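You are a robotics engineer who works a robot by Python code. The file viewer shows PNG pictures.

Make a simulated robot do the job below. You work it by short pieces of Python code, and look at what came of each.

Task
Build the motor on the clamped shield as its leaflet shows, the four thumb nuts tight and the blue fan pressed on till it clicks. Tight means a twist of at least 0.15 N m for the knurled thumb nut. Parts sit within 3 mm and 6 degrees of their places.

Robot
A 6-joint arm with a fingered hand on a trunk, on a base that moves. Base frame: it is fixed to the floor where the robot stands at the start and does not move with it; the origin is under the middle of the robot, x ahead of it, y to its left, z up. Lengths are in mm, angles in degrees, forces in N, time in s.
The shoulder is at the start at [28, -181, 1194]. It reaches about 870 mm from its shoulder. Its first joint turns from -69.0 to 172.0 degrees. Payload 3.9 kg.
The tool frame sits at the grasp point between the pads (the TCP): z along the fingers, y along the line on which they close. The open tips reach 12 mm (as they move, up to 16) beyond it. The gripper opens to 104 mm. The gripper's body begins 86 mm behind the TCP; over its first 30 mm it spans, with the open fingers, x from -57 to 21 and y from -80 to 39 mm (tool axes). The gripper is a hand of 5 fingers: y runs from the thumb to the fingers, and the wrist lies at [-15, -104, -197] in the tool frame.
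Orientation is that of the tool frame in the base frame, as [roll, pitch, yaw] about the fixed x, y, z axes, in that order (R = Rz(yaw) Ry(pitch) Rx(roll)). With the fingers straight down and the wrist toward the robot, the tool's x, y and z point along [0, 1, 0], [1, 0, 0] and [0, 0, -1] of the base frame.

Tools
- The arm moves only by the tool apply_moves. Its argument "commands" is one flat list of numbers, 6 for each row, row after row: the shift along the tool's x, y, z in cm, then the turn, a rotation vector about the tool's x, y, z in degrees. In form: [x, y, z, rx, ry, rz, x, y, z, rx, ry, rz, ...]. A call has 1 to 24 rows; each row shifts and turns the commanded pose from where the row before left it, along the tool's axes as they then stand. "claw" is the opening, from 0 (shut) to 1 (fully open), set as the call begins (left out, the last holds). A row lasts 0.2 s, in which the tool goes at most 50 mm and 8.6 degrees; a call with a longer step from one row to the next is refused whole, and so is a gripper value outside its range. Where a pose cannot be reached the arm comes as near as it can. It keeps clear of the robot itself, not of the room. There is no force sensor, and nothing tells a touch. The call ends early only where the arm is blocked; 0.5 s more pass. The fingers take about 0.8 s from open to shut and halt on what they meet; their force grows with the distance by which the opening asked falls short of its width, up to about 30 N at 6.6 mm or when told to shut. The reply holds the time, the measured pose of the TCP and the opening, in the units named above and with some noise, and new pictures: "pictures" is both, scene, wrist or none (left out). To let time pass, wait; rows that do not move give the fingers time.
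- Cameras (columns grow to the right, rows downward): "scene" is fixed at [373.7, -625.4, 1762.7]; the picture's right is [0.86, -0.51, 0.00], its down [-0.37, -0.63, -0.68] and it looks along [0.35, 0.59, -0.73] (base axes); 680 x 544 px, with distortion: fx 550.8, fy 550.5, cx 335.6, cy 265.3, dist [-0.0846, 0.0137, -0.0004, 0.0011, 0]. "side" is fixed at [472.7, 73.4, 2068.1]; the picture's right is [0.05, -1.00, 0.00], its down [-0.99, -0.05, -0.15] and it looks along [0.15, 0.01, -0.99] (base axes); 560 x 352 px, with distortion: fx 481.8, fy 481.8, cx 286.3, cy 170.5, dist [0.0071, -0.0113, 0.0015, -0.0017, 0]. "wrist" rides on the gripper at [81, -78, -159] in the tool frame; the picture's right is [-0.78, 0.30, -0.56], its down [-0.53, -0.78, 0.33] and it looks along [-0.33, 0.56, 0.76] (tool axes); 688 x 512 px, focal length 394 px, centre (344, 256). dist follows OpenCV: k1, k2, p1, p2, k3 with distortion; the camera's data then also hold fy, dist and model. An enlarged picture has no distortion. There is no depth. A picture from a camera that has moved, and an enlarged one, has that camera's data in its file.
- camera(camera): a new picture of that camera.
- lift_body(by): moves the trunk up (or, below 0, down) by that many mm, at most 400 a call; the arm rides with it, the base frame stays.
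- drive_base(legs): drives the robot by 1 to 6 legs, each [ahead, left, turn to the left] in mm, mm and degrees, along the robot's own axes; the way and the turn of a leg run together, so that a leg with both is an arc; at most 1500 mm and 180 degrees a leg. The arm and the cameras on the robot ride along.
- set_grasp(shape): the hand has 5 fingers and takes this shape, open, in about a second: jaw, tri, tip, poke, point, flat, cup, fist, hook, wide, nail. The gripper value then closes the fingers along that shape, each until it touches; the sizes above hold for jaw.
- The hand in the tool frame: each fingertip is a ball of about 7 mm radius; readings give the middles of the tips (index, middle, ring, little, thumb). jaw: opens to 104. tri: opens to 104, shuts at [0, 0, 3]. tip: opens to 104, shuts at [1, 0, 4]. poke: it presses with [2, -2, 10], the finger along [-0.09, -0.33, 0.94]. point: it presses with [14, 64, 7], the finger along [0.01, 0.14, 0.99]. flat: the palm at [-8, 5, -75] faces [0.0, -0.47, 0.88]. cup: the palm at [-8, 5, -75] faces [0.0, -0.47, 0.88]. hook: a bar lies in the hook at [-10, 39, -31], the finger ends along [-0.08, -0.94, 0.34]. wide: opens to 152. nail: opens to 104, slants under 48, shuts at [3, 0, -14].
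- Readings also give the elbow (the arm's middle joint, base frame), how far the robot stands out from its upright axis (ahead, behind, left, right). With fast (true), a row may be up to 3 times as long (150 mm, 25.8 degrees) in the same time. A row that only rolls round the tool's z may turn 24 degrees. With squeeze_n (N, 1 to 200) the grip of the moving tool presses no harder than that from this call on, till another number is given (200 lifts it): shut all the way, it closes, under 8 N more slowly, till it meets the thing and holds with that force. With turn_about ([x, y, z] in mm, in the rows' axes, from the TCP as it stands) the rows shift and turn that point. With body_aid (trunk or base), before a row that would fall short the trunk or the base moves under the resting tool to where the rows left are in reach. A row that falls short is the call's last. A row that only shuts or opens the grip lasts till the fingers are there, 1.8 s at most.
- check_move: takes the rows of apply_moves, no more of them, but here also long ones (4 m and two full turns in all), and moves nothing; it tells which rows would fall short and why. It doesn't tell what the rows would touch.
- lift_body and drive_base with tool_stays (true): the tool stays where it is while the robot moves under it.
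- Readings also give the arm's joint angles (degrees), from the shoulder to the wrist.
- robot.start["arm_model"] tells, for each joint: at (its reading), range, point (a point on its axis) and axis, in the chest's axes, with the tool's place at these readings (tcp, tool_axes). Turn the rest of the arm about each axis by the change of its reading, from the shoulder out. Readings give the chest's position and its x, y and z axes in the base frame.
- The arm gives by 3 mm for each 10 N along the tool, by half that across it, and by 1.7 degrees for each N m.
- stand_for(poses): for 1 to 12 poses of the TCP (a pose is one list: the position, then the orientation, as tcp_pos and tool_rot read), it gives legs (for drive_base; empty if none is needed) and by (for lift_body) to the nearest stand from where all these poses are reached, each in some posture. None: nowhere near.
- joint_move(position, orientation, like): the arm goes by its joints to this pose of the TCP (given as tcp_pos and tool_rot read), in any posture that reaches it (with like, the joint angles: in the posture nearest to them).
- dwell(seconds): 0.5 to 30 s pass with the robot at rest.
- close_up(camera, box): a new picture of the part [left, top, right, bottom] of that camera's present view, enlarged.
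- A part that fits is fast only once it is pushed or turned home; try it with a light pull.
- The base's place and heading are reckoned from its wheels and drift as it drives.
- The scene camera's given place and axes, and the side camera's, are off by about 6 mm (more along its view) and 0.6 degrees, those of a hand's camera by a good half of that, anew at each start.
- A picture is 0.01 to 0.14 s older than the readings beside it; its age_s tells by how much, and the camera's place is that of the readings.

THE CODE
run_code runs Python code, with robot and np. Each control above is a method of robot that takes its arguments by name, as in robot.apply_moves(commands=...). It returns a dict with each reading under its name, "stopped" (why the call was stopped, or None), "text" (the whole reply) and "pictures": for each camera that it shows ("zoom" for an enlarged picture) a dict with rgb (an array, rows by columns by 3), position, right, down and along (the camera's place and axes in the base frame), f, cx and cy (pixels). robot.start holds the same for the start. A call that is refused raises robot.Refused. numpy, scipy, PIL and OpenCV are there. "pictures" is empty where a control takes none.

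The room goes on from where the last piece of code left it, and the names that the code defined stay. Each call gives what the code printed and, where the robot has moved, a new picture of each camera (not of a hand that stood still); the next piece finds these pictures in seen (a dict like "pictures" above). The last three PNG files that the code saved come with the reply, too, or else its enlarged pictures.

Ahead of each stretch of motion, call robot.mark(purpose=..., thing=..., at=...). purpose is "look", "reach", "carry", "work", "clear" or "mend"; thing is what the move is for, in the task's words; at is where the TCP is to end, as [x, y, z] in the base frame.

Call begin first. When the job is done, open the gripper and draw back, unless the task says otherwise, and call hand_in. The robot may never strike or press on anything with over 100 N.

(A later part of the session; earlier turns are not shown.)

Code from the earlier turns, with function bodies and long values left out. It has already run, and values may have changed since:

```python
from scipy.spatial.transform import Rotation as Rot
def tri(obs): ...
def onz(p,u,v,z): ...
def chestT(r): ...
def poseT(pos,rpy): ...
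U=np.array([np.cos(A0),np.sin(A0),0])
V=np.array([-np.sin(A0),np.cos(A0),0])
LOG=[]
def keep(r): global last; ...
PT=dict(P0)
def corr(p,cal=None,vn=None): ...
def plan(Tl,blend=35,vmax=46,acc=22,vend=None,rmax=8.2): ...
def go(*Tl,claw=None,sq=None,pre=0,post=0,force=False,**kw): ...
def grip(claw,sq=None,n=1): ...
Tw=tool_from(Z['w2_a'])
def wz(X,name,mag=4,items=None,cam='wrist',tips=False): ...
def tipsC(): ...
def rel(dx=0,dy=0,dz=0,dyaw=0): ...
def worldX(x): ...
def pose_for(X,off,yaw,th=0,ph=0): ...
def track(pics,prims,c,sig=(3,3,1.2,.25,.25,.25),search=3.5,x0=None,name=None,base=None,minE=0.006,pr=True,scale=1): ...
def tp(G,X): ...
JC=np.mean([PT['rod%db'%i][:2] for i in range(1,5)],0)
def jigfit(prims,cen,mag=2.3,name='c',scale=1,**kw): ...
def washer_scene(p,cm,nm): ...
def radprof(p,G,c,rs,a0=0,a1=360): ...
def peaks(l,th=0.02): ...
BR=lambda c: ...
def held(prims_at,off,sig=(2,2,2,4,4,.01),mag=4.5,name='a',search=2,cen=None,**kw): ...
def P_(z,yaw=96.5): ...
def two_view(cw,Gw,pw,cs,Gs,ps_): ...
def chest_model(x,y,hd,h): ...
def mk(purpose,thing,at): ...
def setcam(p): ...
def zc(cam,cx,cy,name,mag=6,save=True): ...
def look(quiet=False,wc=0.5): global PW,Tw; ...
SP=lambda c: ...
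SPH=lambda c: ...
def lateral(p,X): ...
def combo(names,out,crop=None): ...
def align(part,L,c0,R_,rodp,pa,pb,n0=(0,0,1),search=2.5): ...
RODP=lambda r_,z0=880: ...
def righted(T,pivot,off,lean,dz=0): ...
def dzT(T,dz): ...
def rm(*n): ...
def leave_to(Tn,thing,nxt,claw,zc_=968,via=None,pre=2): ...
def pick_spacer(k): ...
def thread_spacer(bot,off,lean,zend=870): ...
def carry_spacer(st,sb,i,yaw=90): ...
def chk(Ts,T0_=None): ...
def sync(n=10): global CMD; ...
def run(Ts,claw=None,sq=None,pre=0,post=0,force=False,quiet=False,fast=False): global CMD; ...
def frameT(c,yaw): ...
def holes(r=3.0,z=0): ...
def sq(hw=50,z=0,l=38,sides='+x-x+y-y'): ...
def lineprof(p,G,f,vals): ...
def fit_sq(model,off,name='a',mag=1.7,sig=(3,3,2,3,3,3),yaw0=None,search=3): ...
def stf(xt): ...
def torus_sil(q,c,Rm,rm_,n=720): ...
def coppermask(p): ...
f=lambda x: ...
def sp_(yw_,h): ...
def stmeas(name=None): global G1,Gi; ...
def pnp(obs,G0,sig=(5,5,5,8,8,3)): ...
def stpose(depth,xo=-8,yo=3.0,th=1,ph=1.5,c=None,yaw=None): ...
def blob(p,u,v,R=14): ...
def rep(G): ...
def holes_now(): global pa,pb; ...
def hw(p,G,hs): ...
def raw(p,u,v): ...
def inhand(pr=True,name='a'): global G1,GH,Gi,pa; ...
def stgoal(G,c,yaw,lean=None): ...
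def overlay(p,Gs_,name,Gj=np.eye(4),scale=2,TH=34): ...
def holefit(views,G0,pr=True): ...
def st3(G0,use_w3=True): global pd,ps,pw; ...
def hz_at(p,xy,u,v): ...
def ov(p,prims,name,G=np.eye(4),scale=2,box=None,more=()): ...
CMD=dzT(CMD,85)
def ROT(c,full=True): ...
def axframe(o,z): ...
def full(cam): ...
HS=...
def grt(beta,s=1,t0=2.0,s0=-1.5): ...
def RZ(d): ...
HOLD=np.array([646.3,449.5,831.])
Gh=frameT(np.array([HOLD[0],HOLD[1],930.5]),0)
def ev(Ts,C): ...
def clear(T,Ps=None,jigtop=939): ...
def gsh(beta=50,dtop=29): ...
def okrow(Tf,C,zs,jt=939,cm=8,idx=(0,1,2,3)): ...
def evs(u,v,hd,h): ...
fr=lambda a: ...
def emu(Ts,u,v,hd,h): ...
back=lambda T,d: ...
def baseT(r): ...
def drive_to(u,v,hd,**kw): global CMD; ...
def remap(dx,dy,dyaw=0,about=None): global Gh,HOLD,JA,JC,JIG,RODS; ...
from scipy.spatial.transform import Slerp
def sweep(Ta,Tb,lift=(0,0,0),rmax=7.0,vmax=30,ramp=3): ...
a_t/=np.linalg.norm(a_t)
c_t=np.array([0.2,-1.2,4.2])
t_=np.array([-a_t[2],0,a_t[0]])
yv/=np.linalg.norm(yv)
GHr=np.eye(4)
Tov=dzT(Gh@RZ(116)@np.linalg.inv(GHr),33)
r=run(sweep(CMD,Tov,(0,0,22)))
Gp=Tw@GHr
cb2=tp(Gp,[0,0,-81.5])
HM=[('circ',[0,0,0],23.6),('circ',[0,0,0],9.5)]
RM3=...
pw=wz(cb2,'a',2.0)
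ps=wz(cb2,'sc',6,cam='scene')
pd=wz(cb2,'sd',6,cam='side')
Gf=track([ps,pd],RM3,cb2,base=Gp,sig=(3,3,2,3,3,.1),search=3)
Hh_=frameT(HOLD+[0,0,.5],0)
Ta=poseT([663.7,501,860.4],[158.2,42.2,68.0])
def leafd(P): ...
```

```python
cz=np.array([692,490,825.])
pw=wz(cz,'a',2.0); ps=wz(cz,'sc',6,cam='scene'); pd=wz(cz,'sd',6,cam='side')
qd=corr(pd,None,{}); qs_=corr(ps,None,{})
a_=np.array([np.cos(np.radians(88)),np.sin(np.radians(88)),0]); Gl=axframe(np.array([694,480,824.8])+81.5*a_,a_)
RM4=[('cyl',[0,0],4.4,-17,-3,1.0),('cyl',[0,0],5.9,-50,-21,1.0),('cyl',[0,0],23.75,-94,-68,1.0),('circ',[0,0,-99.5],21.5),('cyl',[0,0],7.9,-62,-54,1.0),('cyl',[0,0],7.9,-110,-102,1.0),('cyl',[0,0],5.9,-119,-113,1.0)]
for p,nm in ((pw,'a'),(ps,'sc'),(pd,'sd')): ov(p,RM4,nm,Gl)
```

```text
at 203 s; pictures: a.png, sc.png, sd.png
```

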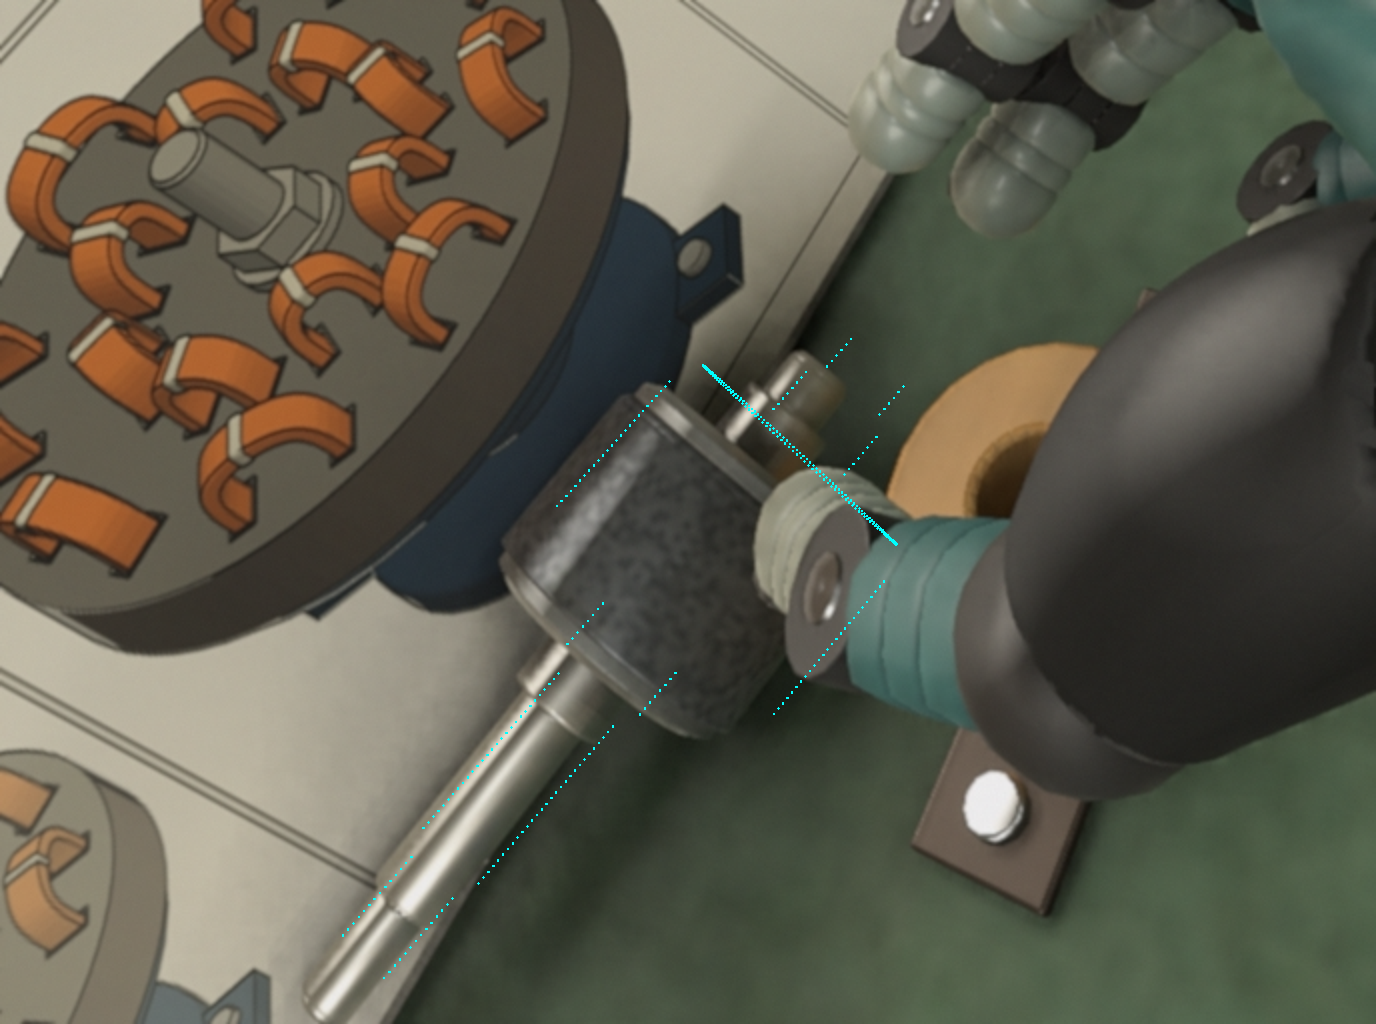

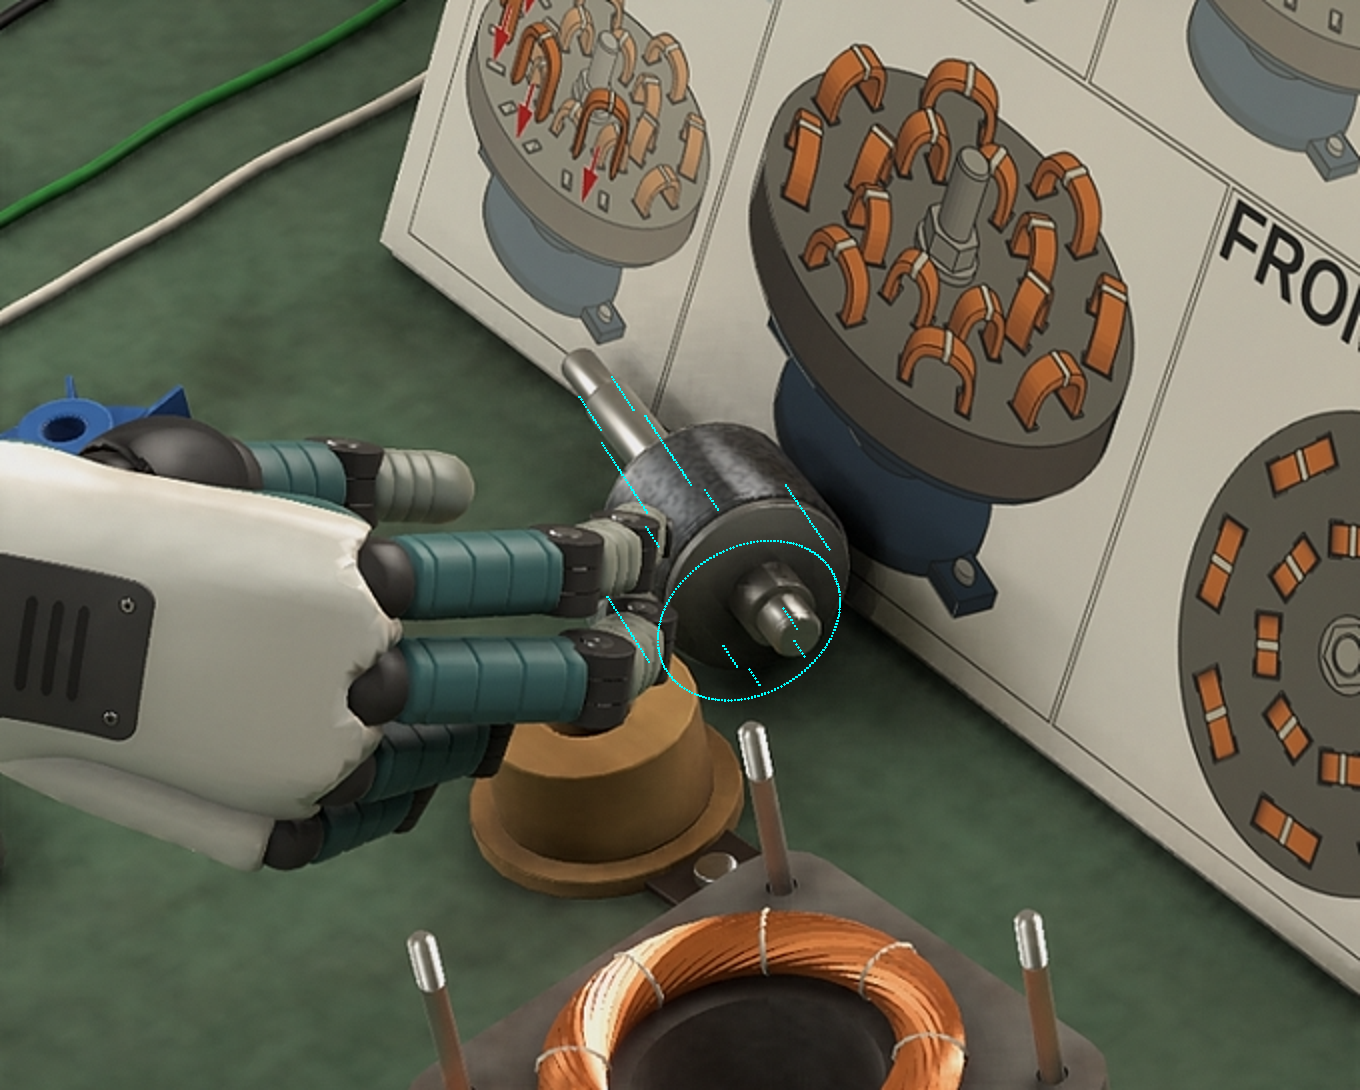

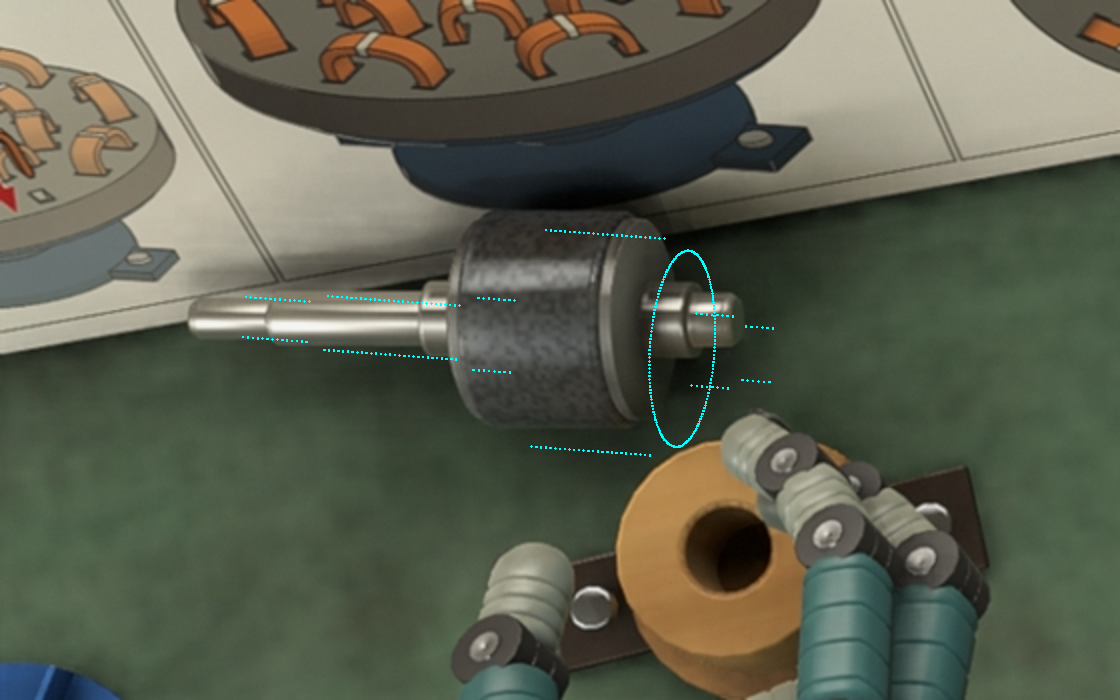

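```python
qq=[corr(p,None,{}) for p in (pw,ps,pd)]
tipL,e1=tri([(qq[0],163,505),(qq[1],289,181),(qq[2],96.5,158.5)]); print('long tip',tipL,e1)
tipS,e2=tri([(qq[0],412,186),(qq[1],399.5,316.5),(qq[2],369,159.5)]); print('short tip',tipS,e2)
a_=tipL-tipS; print(np.linalg.norm(a_),np.degrees(np.arctan2(a_[1],a_[0])),np.degrees(np.arcsin(a_[2]/np.linalg.norm(a_))))
a_/=np.linalg.norm(a_); Gl=axframe(tipS+121.5*a_,a_)
Gl=track([pw,ps,pd],RM4,tp(Gl,[0,0,-81.5]),base=Gl,sig=(1,1,1,.7,.7,.7),search=0); Gl0=axframe(Gl[:3,3],Gl[:3,2]); cb=tp(Gl0,[0,0,-81.5]); print(cb,Gl0[:3,2])
for p,nm in ((pw,'a'),(ps,'sc'),(pd,'sd')): ov(p,RM4,nm,Gl0)
FT=[]
for p,uvs in ((qq[1],[(196,128),(600,420)]),(qq[2],[(0,177),(555,67)])):
    for u_,v_ in uvs:
        X=onz(p,u_,v_,801.5); FT.append((X[:2]@U[:2],X[:2]@V[:2])); print(p['cam'],X.round(0),np.round(FT[-1]))
print('body to leaflet',leafd(cb),'tip',leafd(Gl0[:3,3]))
```

```text
long tip [696.27 568.15 825.37] [1.6497908430502999, 0.488712791007979, 1.2862557799074585]
short tip [699.91 449.66 826.76] [0.9282613493333146, 0.5932404591909451, 0.3583734676387313]
118.55057504865364 91.76137293922795 -0.6701119186932954
   fit [-0.09  0.27 -0.15  0.15  0.   -0.06] sd [0.08 0.08 0.13 0.17 0.7  0.11] pts 315 / 1046 mad 0.209
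[698.59 489.91 826.14] [-0.03  1.   -0.01]
scene [683. 662. 802.] [844. 438.]
scene [757. 368. 802.] [831. 135.]
side [691. 622. 802.] [840. 397.]
side [750. 378. 802.] [827. 147.]
body to leaflet [28.81] tip [15.04]
at 203 s; pictures: a.png, sc.png, sd.png
```

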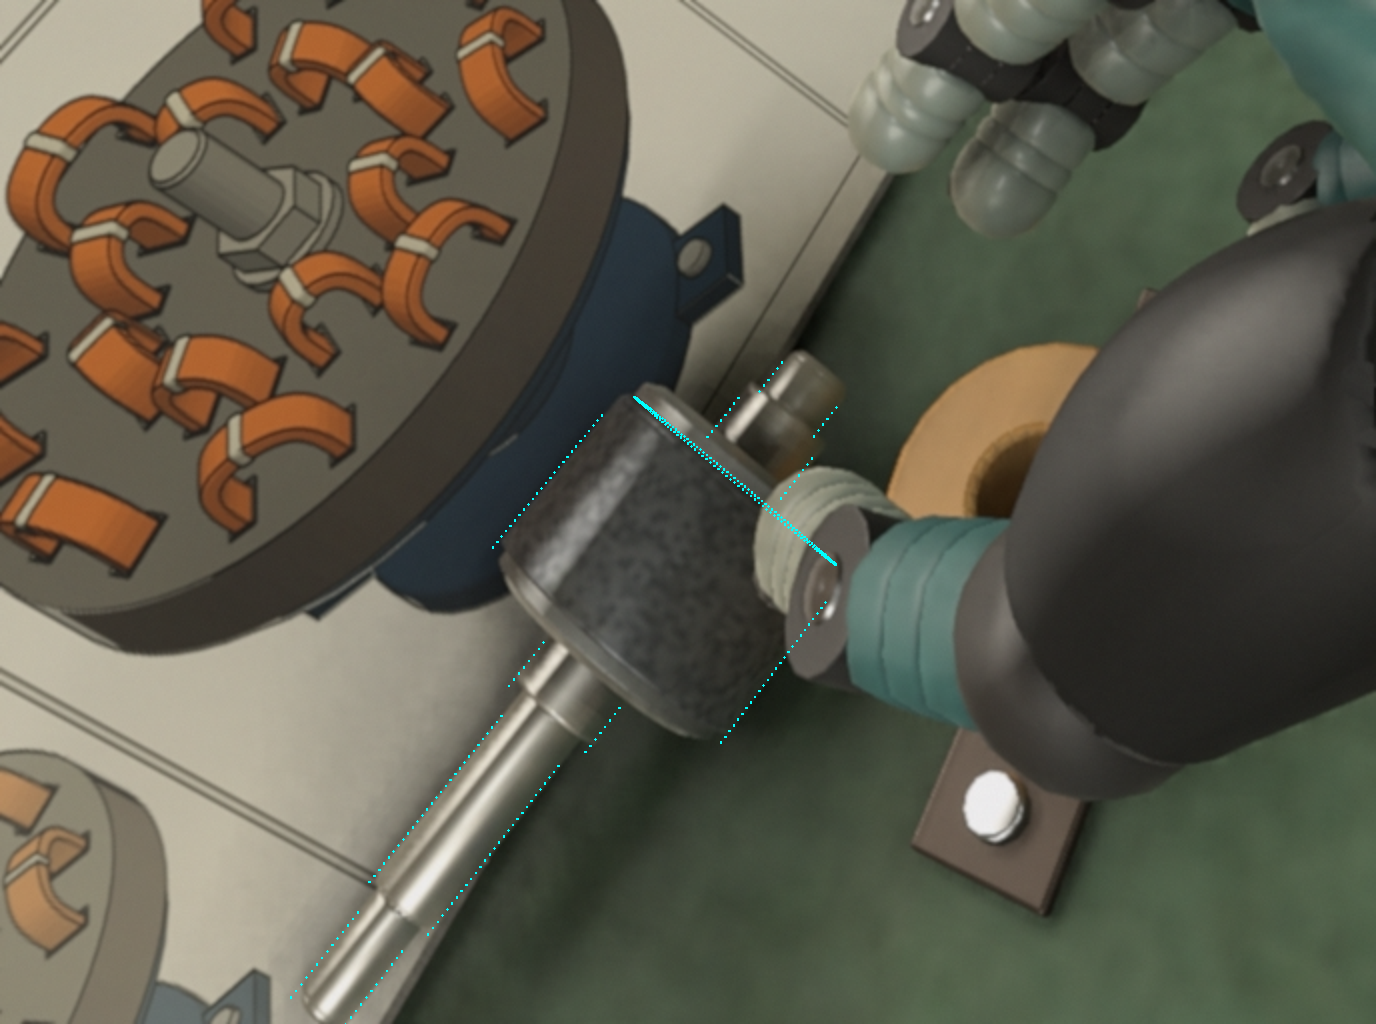

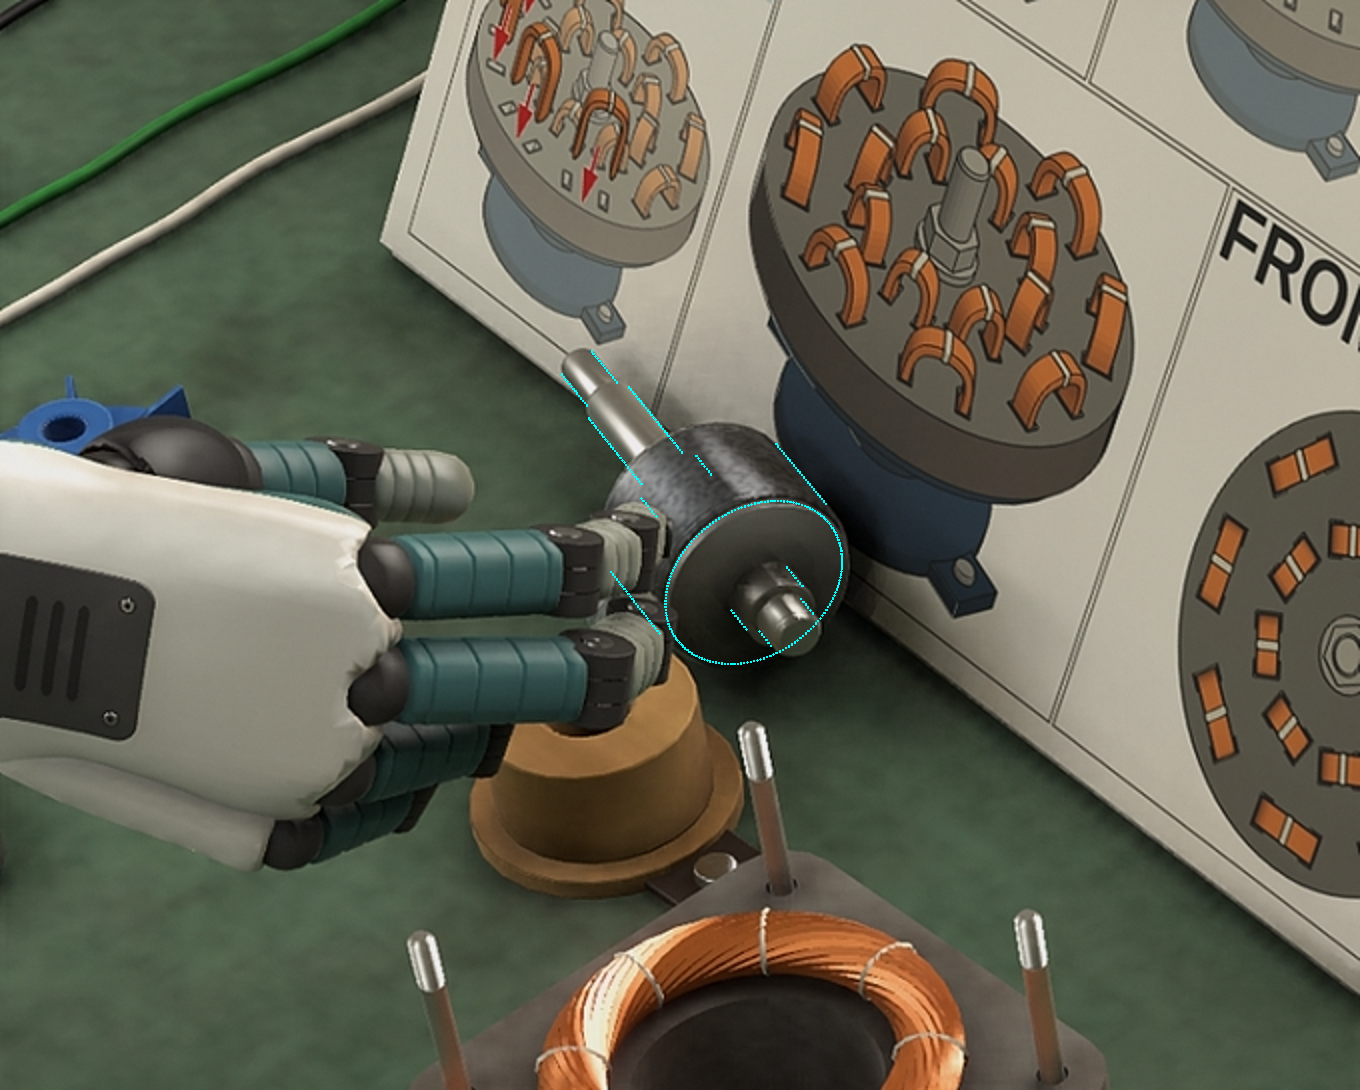

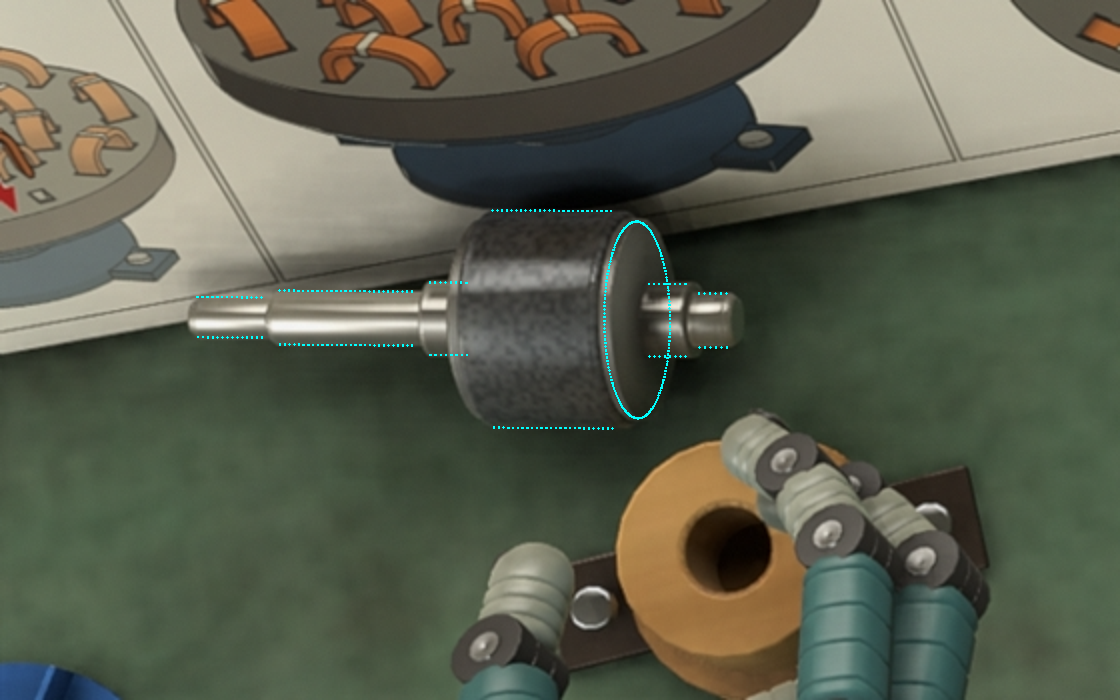

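```python
a_=np.array([np.cos(np.radians(91.8)),np.sin(np.radians(91.8)),0]); cb=np.array([698.6,488.3,825.6]); Gl0=axframe(cb+83*a_,a_)
def clear(T,Ps=None,jigtop=939):
    P=HS[:,:3]@T[:3,:3].T+T[:3,3]; r=HS[:,3]
    if Ps is not None:
        e,w=Ps[2],Ps[4]; P=np.r_[P,[e+(w-e)*t for t in np.linspace(0,1,7)]]; r=np.r_[r,[48]*7]
    u=P[:,:2]@U[:2]; v=P[:,:2]@V[:2]
    cb_=np.where(u>501-r,P[:,2]-801-r,999)
    cyl=lambda c,R,z: (np.hypot(np.maximum(np.linalg.norm(P[:,:2]-c[:2],axis=1)-R,0),np.maximum(P[:,2]-z,0))-r).min()
    cl=np.where((v>-40)&(v<520)&(P[:,2]<1110),(826+(v-119)*0.05+(P[:,2]-801)*0.515-u)/np.hypot(1,0.515)-r,999)
    return np.array([cb_.min(),cyl(JC,62,jigtop),cl.min(),cyl(PT['fan'],37,826),cyl(HOLD,24,832)])
def gend(c,az,sgn,th,h=18.7):
    yaw=az+90*sgn; T=pose_for(c,[0,0.3,h],yaw,th,0); return T
for sgn,ths in ((-1,(-10,-20,-30)),(1,(10,20,30))):
    for th in ths:
        Ts=[dzT(gend(cb,91.8,sgn,th),40),gend(cb,91.8,sgn,th),gend([642,540,825.6],88,sgn,th)]; Q,m,sv,c=ev(Ts,chestT(last))
        print(sgn,th,Q[1].round(0),m.round(),sv.round(),c.min(0).round(),chk(Ts)['text'].split('\n')[0][:60])
for az in (70,88,100):
  for beta in (62,68):
    a2=np.array([np.cos(np.radians(az)),np.sin(np.radians(az)),0]); G2=axframe(np.array([642,540,825.6])+81.5*a2,a2); T=G2@grt(beta,t0=-7)
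    Q,m,sv,c=ev([dzT(T,50),T],chestT(last)); print('regrasp',az,beta,Q[1].round(0),m.round(),sv.round(),c.min(0).round())
```

```text
-1 -10 [ 64.  11.   0.  17. -32. -86. 121.] [-99. -99.  18.] [ 3.  4. 33.] [ 54. 130.  37.  33.  23.] would fall short: row 2 (row 2: the arm is stretched; short 
-1 -20 [ 55.  10.   0.  30. -35. -85. 126.] [24. 28. 18.] [54. 41. 62.] [ 45. 127.  43.  29.  14.] every row is in reach
-1 -30 [ 45.   9.   0.  44. -39. -83. 132.] [26. 32. 22.] [74. 65. 76.] [ 34. 124.  47.  25.   4.] every row is in reach
1 10 [ 64.  31.   0.  24.  51. -77. -92.] [ 31. -99.  34.] [26.  5. 71.] [55. 65. 13. 40. 29.] every row is in reach
1 20 [ 43.  34.   0.  56.  57. -74. -82.] [37. 41. 41.] [60. 54. 88.] [53. 51. 25. 35. 24.] every row is in reach
1 30 [ 32.  36.   0.  70.  58. -65. -81.] [47. 50. 50.] [76. 72. 89.] [49. 39. 36. 30. 19.] every row is in reach
regrasp 70 62 [ 54.   4.   0.  28. -44. -78.  52.] [27. 26.] [56. 39.] [ 27. 192.  22.   3.  44.]
regrasp 70 68 [ 49.   5.   0.  39. -39. -79.  51.] [28. 28.] [69. 57.] [ 28. 186.  25.   5.  39.]
regrasp 88 62 [ 42.   4.   0.  50. -39. -74.  32.] [27. 27.] [83. 73.] [ 27. 196.  23.  10.  48.]
regrasp 88 68 [ 40.   6.   0.  56. -33. -74.  32.] [29. 29.] [90. 81.] [ 28. 191.  25.  12.  42.]
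regrasp 100 62 [ 36.   5.   0.  60. -34. -69.  19.] [29. 28.] [93. 85.] [ 27. 200.  26.  17.  50.]
regrasp 100 68 [ 35.   7.   0.  65. -27. -70.  19.] [31. 30.] [97. 90.] [ 28. 195.  27.  20.  45.]
at 203 s; pictures: scene, wrist, side
```

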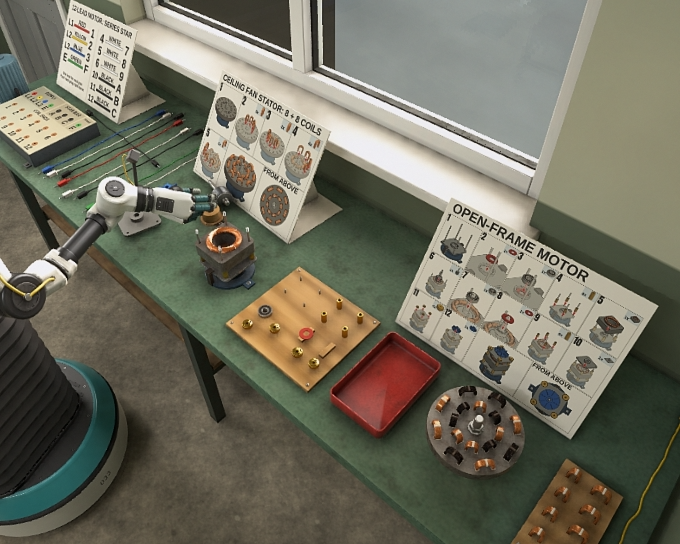

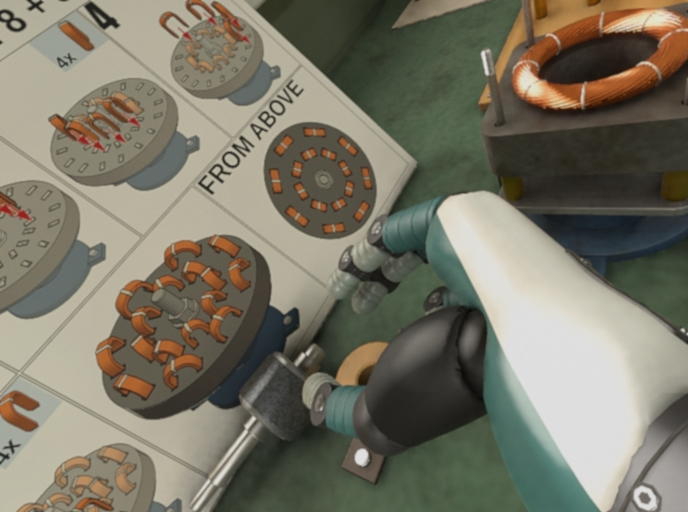

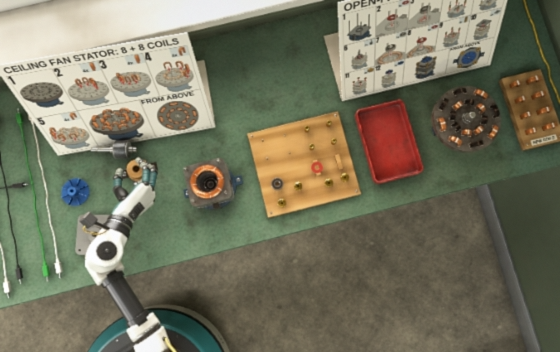

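```python
Tpk=gend(cb,91.8,-1,-22); mk('mend','rotor',Tpk[:3,3])
Ts=sweep(CMD,dzT(Tpk,27),(0,0,10),rmax=8); Q,m,sv,c=ev(Ts,chestT(last)); print(len(Ts),c.min(0).round(),m.min(),sv.min())
r=run(Ts,claw=0.46); print(r['fingertips']); look()
RM5=[('cyl',[0,0],4.4,-17,-3,1.0),('cyl',[0,0],5.9,-50,-21,1.0),('cyl',[0,0],23.75,-95,-70,1.0),('circ',[0,0,-65],21.5),('cyl',[0,0],7.9,-63,-55,1.0),('circ',[0,0,-53.6],7.7),('circ',[0,0,-20],5.7)]
pw=wz(cb+[0,15,10],'a',2.0); Gw=track([pw],RM5,cb,base=Gl0,sig=(3,3,1,.5,.5,.5),search=3,name='a',scale=2); print(tp(Gw,[0,0,-83])-cb)
ps=wz(cb+[0,0,20],'sc',6,cam='scene',tips=True); pd=wz(cb+[0,0,20],'sd',6,cam='side',tips=True)
```

```text
9 [46. 57. 56. 95. 29.] 25.347735528301357 55.64937059966765
t 205.8 n 9 pos [691.0, 487.8, 869.6] rot [179.8, -21.8, 1.8] w 48.1 dev [-0.6 -0.6 -0.3] m 25 sv 56
[[8.5, 31.1, 4.3], [-9.9, 30.6, 3.7], [-24.6, -5.8, -55.2], [-35.9, -8.2, -61.9], [0.6, -32.2, 2.4]]
   read-cmd [-0.8 -0.1 -1.2] rot [-0.16  0.2  -0.06]
   fit [ 1.25 -0.85  1.19  0.8   0.03  0.24] sd [0.09 0.1  0.45 0.29 0.5  0.11] pts 187 / 416 mad 0.13
[ 1.25 -0.85  1.19]
at 206 s; pictures: scene, wrist, side, a.png, sc.png, sd.png
```

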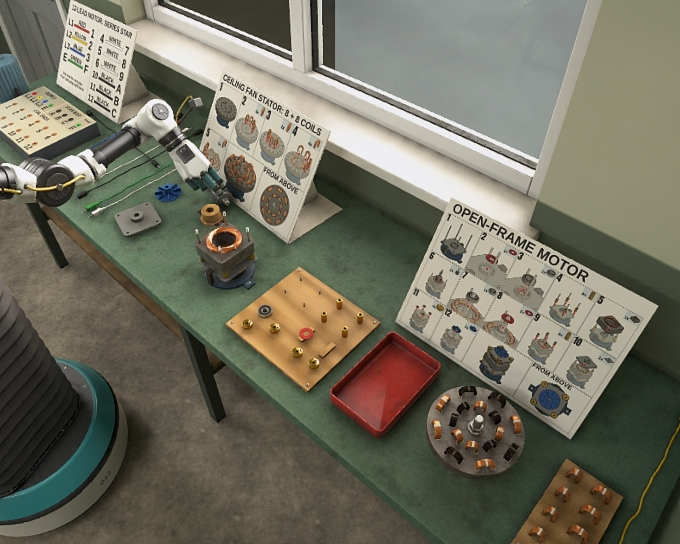

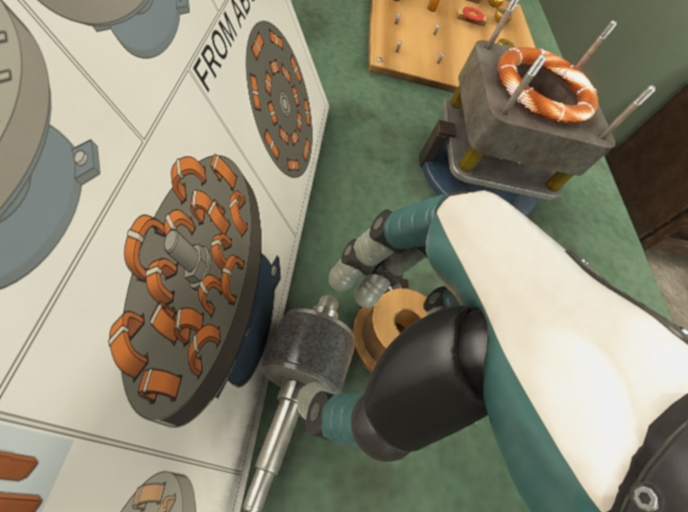

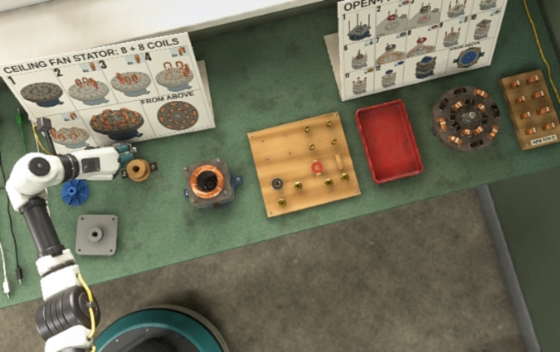

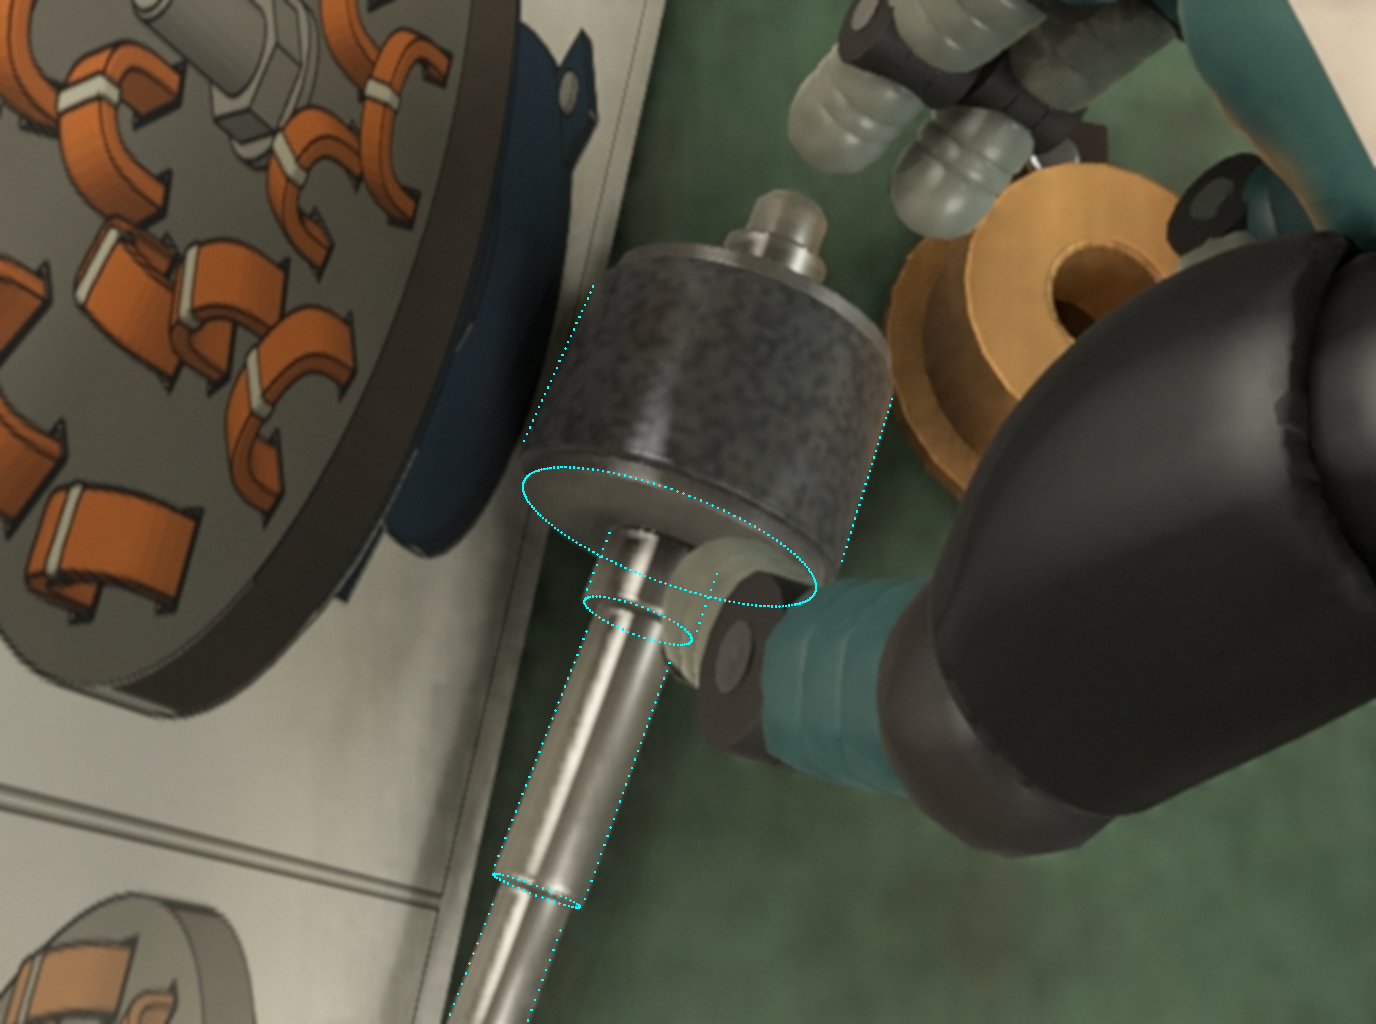

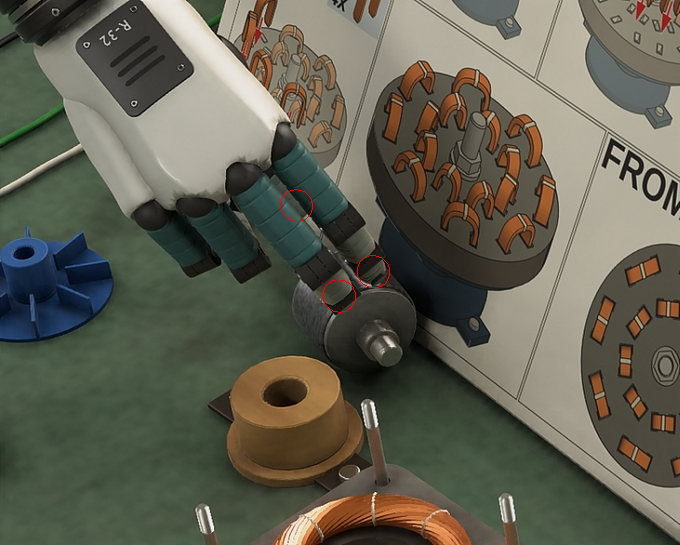

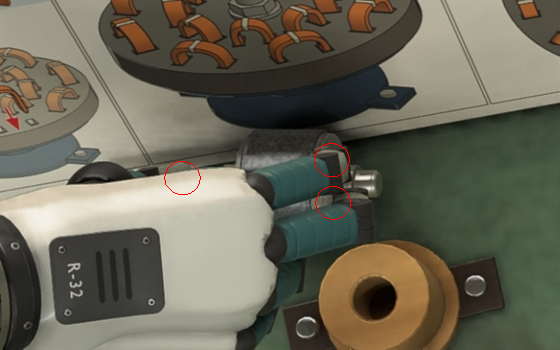

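```python
cbw=cb+[1.3,-0.6,0.4]
Tpk=gend(cbw,91.9,-1,-22,h=18.2); Tpk[:3,3]+=CMD[:3,3]-Tw[:3,3]
r=go(Tpk,vmax=12,acc=8,vend=5)
r=grip(0.15,16,n=3); print(r['fingertips'])
def rot_in(G0,prims,name=None,sig=(2,2,2,3,3,3),cz=-83,search=2,mag=2.0):
    global pw
    look(True); c=tp(G0,[0,0,cz]); pw=wz(worldX([8,0,8]),'a',mag)
    G=track([pw],prims,c,base=G0,sig=sig,search=search,name=name,scale=2,pr=False); H=np.linalg.inv(Tw)@G
    print('   centre in tool',tp(H,[0,0,cz]).round(1),'axis',H[:3,2].round(3),'world',tp(G,[0,0,cz]).round(1)); return G,H
Gw,GHr=rot_in(Gw,RM5)
if 27<r['gripper_width']<38:
    r=go(rel(-2,0,8),vmax=4,acc=3); print(r['fingertips'])
    look(True); Gw,GHr=rot_in(Tw@GHr,RM5,'a')
ps=wz(cb+[0,0,20],'sc',6,cam='scene'); ov(ps,RM5,'sc',Gw)
```

```text
t 207.5 n 4 pos [691.0, 486.4, 842.3] rot [179.9, -21.6, 1.8] w 48.1 dev [-2.5 -1.4 -1.2] m 26 sv 47
t 209.0 n 3 pos [691.1, 485.9, 842.1] rot [179.8, -21.6, 1.8] w 32.4 dev [-2.4 -1.9 -1.4] m 30 sv 47
   tips [[8.6, 22.5, 4.2], [-8.1, 24.1, 3.5], [0.7, -23.4, 3.3]]
[[8.6, 22.5, 4.2], [-8.1, 24.1, 3.5], [-24.0, -6.7, -62.4], [-36.2, -8.5, -68.3], [0.7, -23.4, 3.3]]
   centre in tool [ 1.1 -1.1 18.1] axis [-0.   -1.   -0.02] world [699.9 488.5 826.6]
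t 210.3 n 4 pos [689.0, 488.1, 851.7] rot [179.7, -21.7, 2.0] w 31.4 dev [-2.5  0.3  0.2] m 28 sv 48
[[8.6, 22.5, 4.2], [-8.6, 22.9, 4.5], [-24.6, -4.2, -66.2], [-36.8, -5.5, -70.6], [-0.5, -23.6, 3.4]]
   centre in tool [-0.5 -1.4 18.9] axis [-0.02 -1.   -0.02] world [697.1 489.6 833.9]
at 210 s; pictures: scene, wrist, side, a.png, sc.png
```

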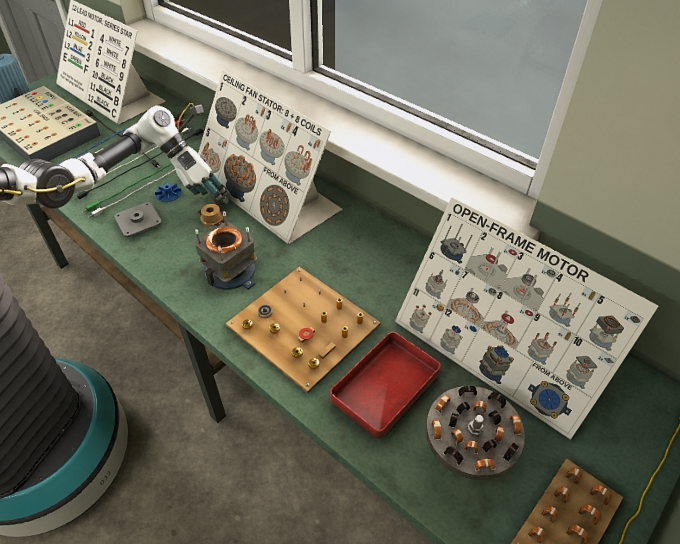

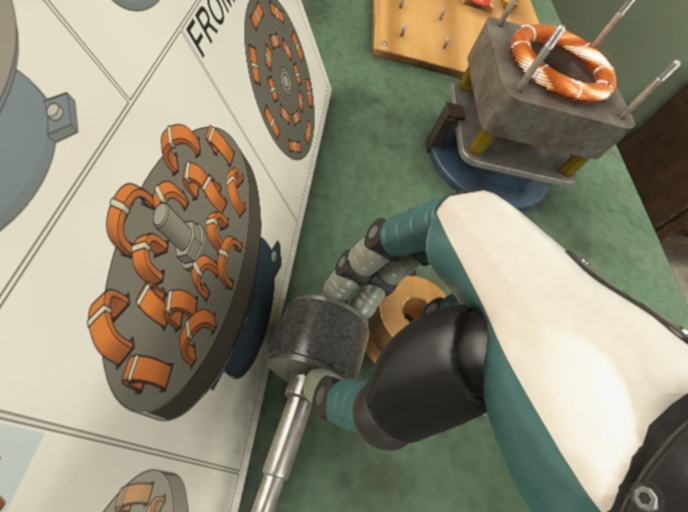

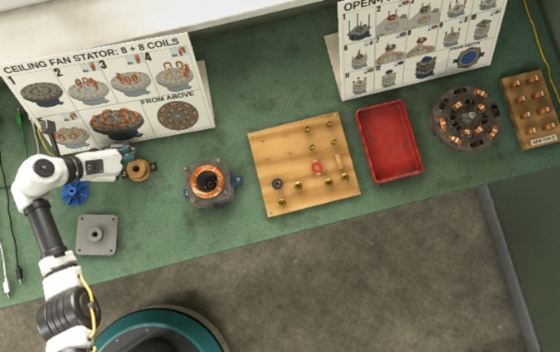

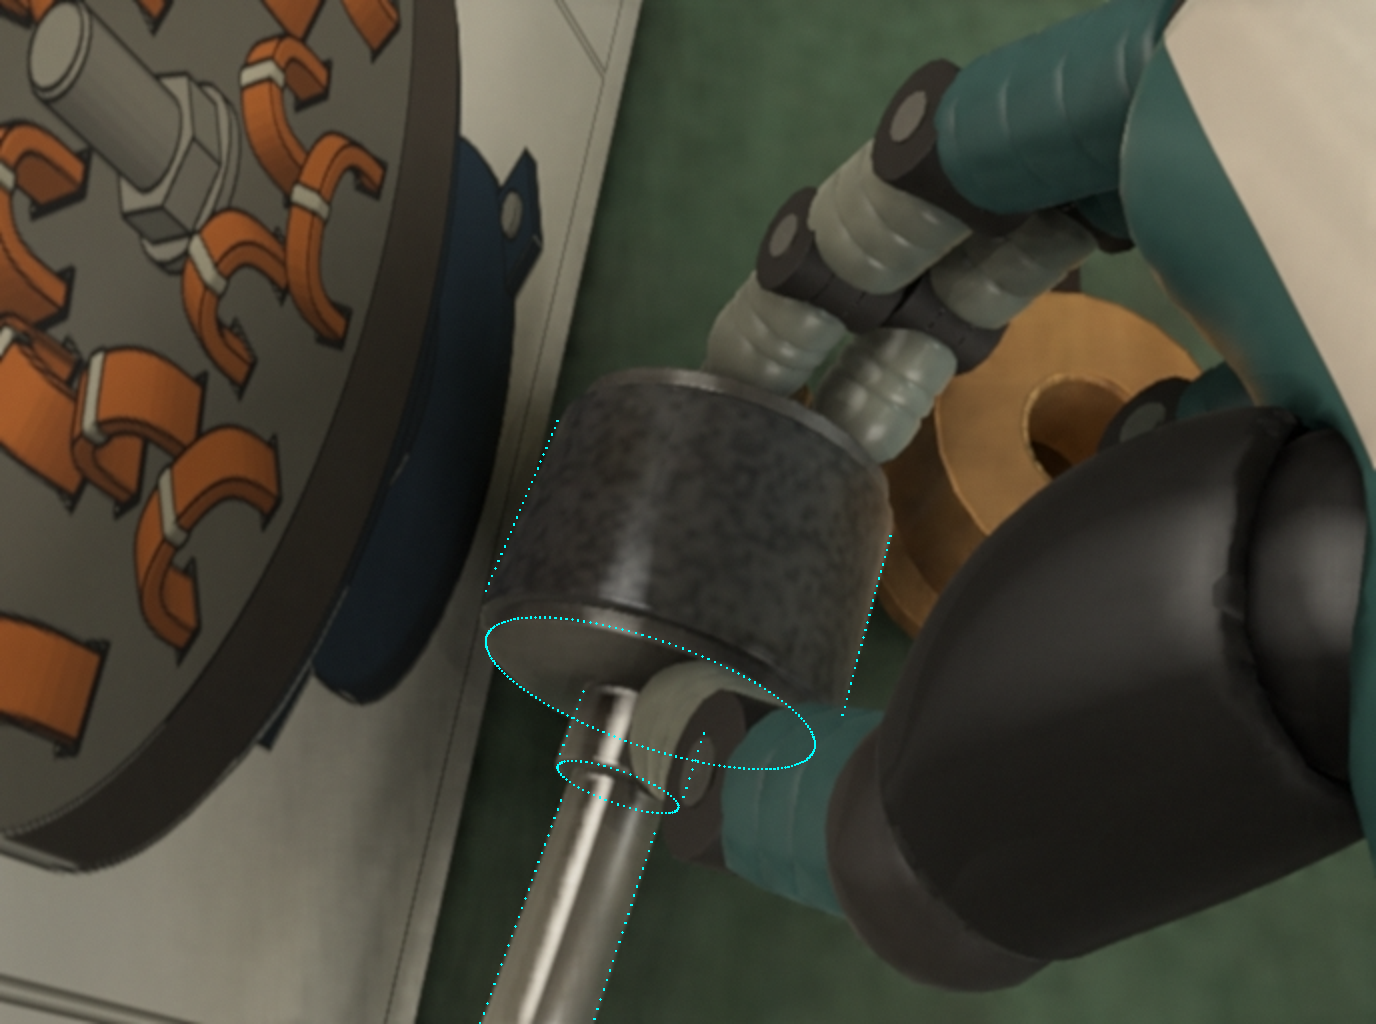

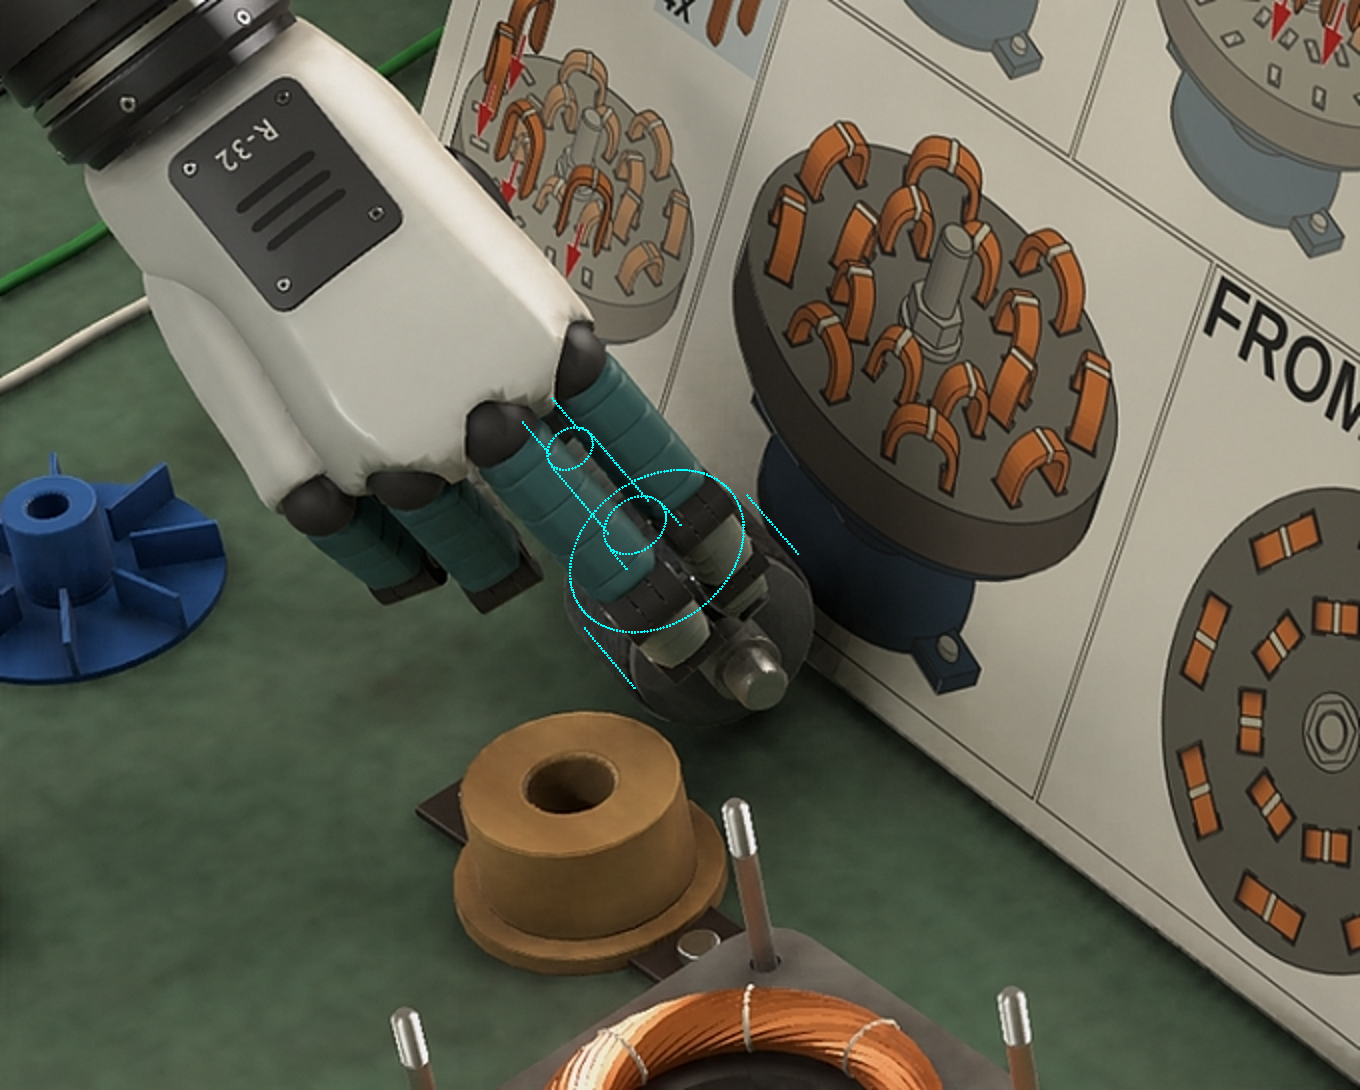

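```python
def moved(c,dyaw):
    c0=tp(Gw,[0,0,-83]); M=RZ(dyaw); M[:3,3]=np.array(c,float)-M[:3,:3]@c0; return M@CMD
T1=moved([686,512,833.5],3); T2=moved([646,541,833],5); T3=moved([646,541,825.9],5)
Ts=plan([CMD,T1,T2,dzT(T3,2.5)],blend=[18,6],vmax=14,acc=5,vend=3); Q,m,sv,c=ev(Ts,chestT(last)); print(len(Ts),c.min(0).round(),m.min(),sv.min())
mk('mend','rotor',T3[:3,3])
r=run(Ts); print(r['fingertips'])
look(); Gw,GHr=rot_in(Tw@GHr,RM5,'a')
ps=wz(tp(Gw,[0,0,-70]),'sc',6,cam='scene'); ov(ps,RM5,'sc',Gw)
```

```text
9 [ 46. 128.  49.  31.  21.] 21.949462037761066 53.06245217627628
t 212.4 n 9 pos [639.7, 538.7, 846.3] rot [179.9, -21.8, 6.6] w 15.2 dev [-0.8 -0.1  0.3] m 22 sv 53
[[8.8, 15.2, 4.2], [-8.8, 15.0, 3.8], [-24.5, -7.2, -54.7], [-35.9, -8.0, -63.0], [0.3, -17.1, 2.6]]
   read-cmd [-0.5  0.5 -0.1] rot [ 0.01  0.12 -0.39]
   centre in tool [ 0.2 -1.5 19.4] axis [-0.02 -1.   -0.04] world [647.5 541.4 828. ]
at 212 s; pictures: scene, wrist, side, a.png, sc.png
```

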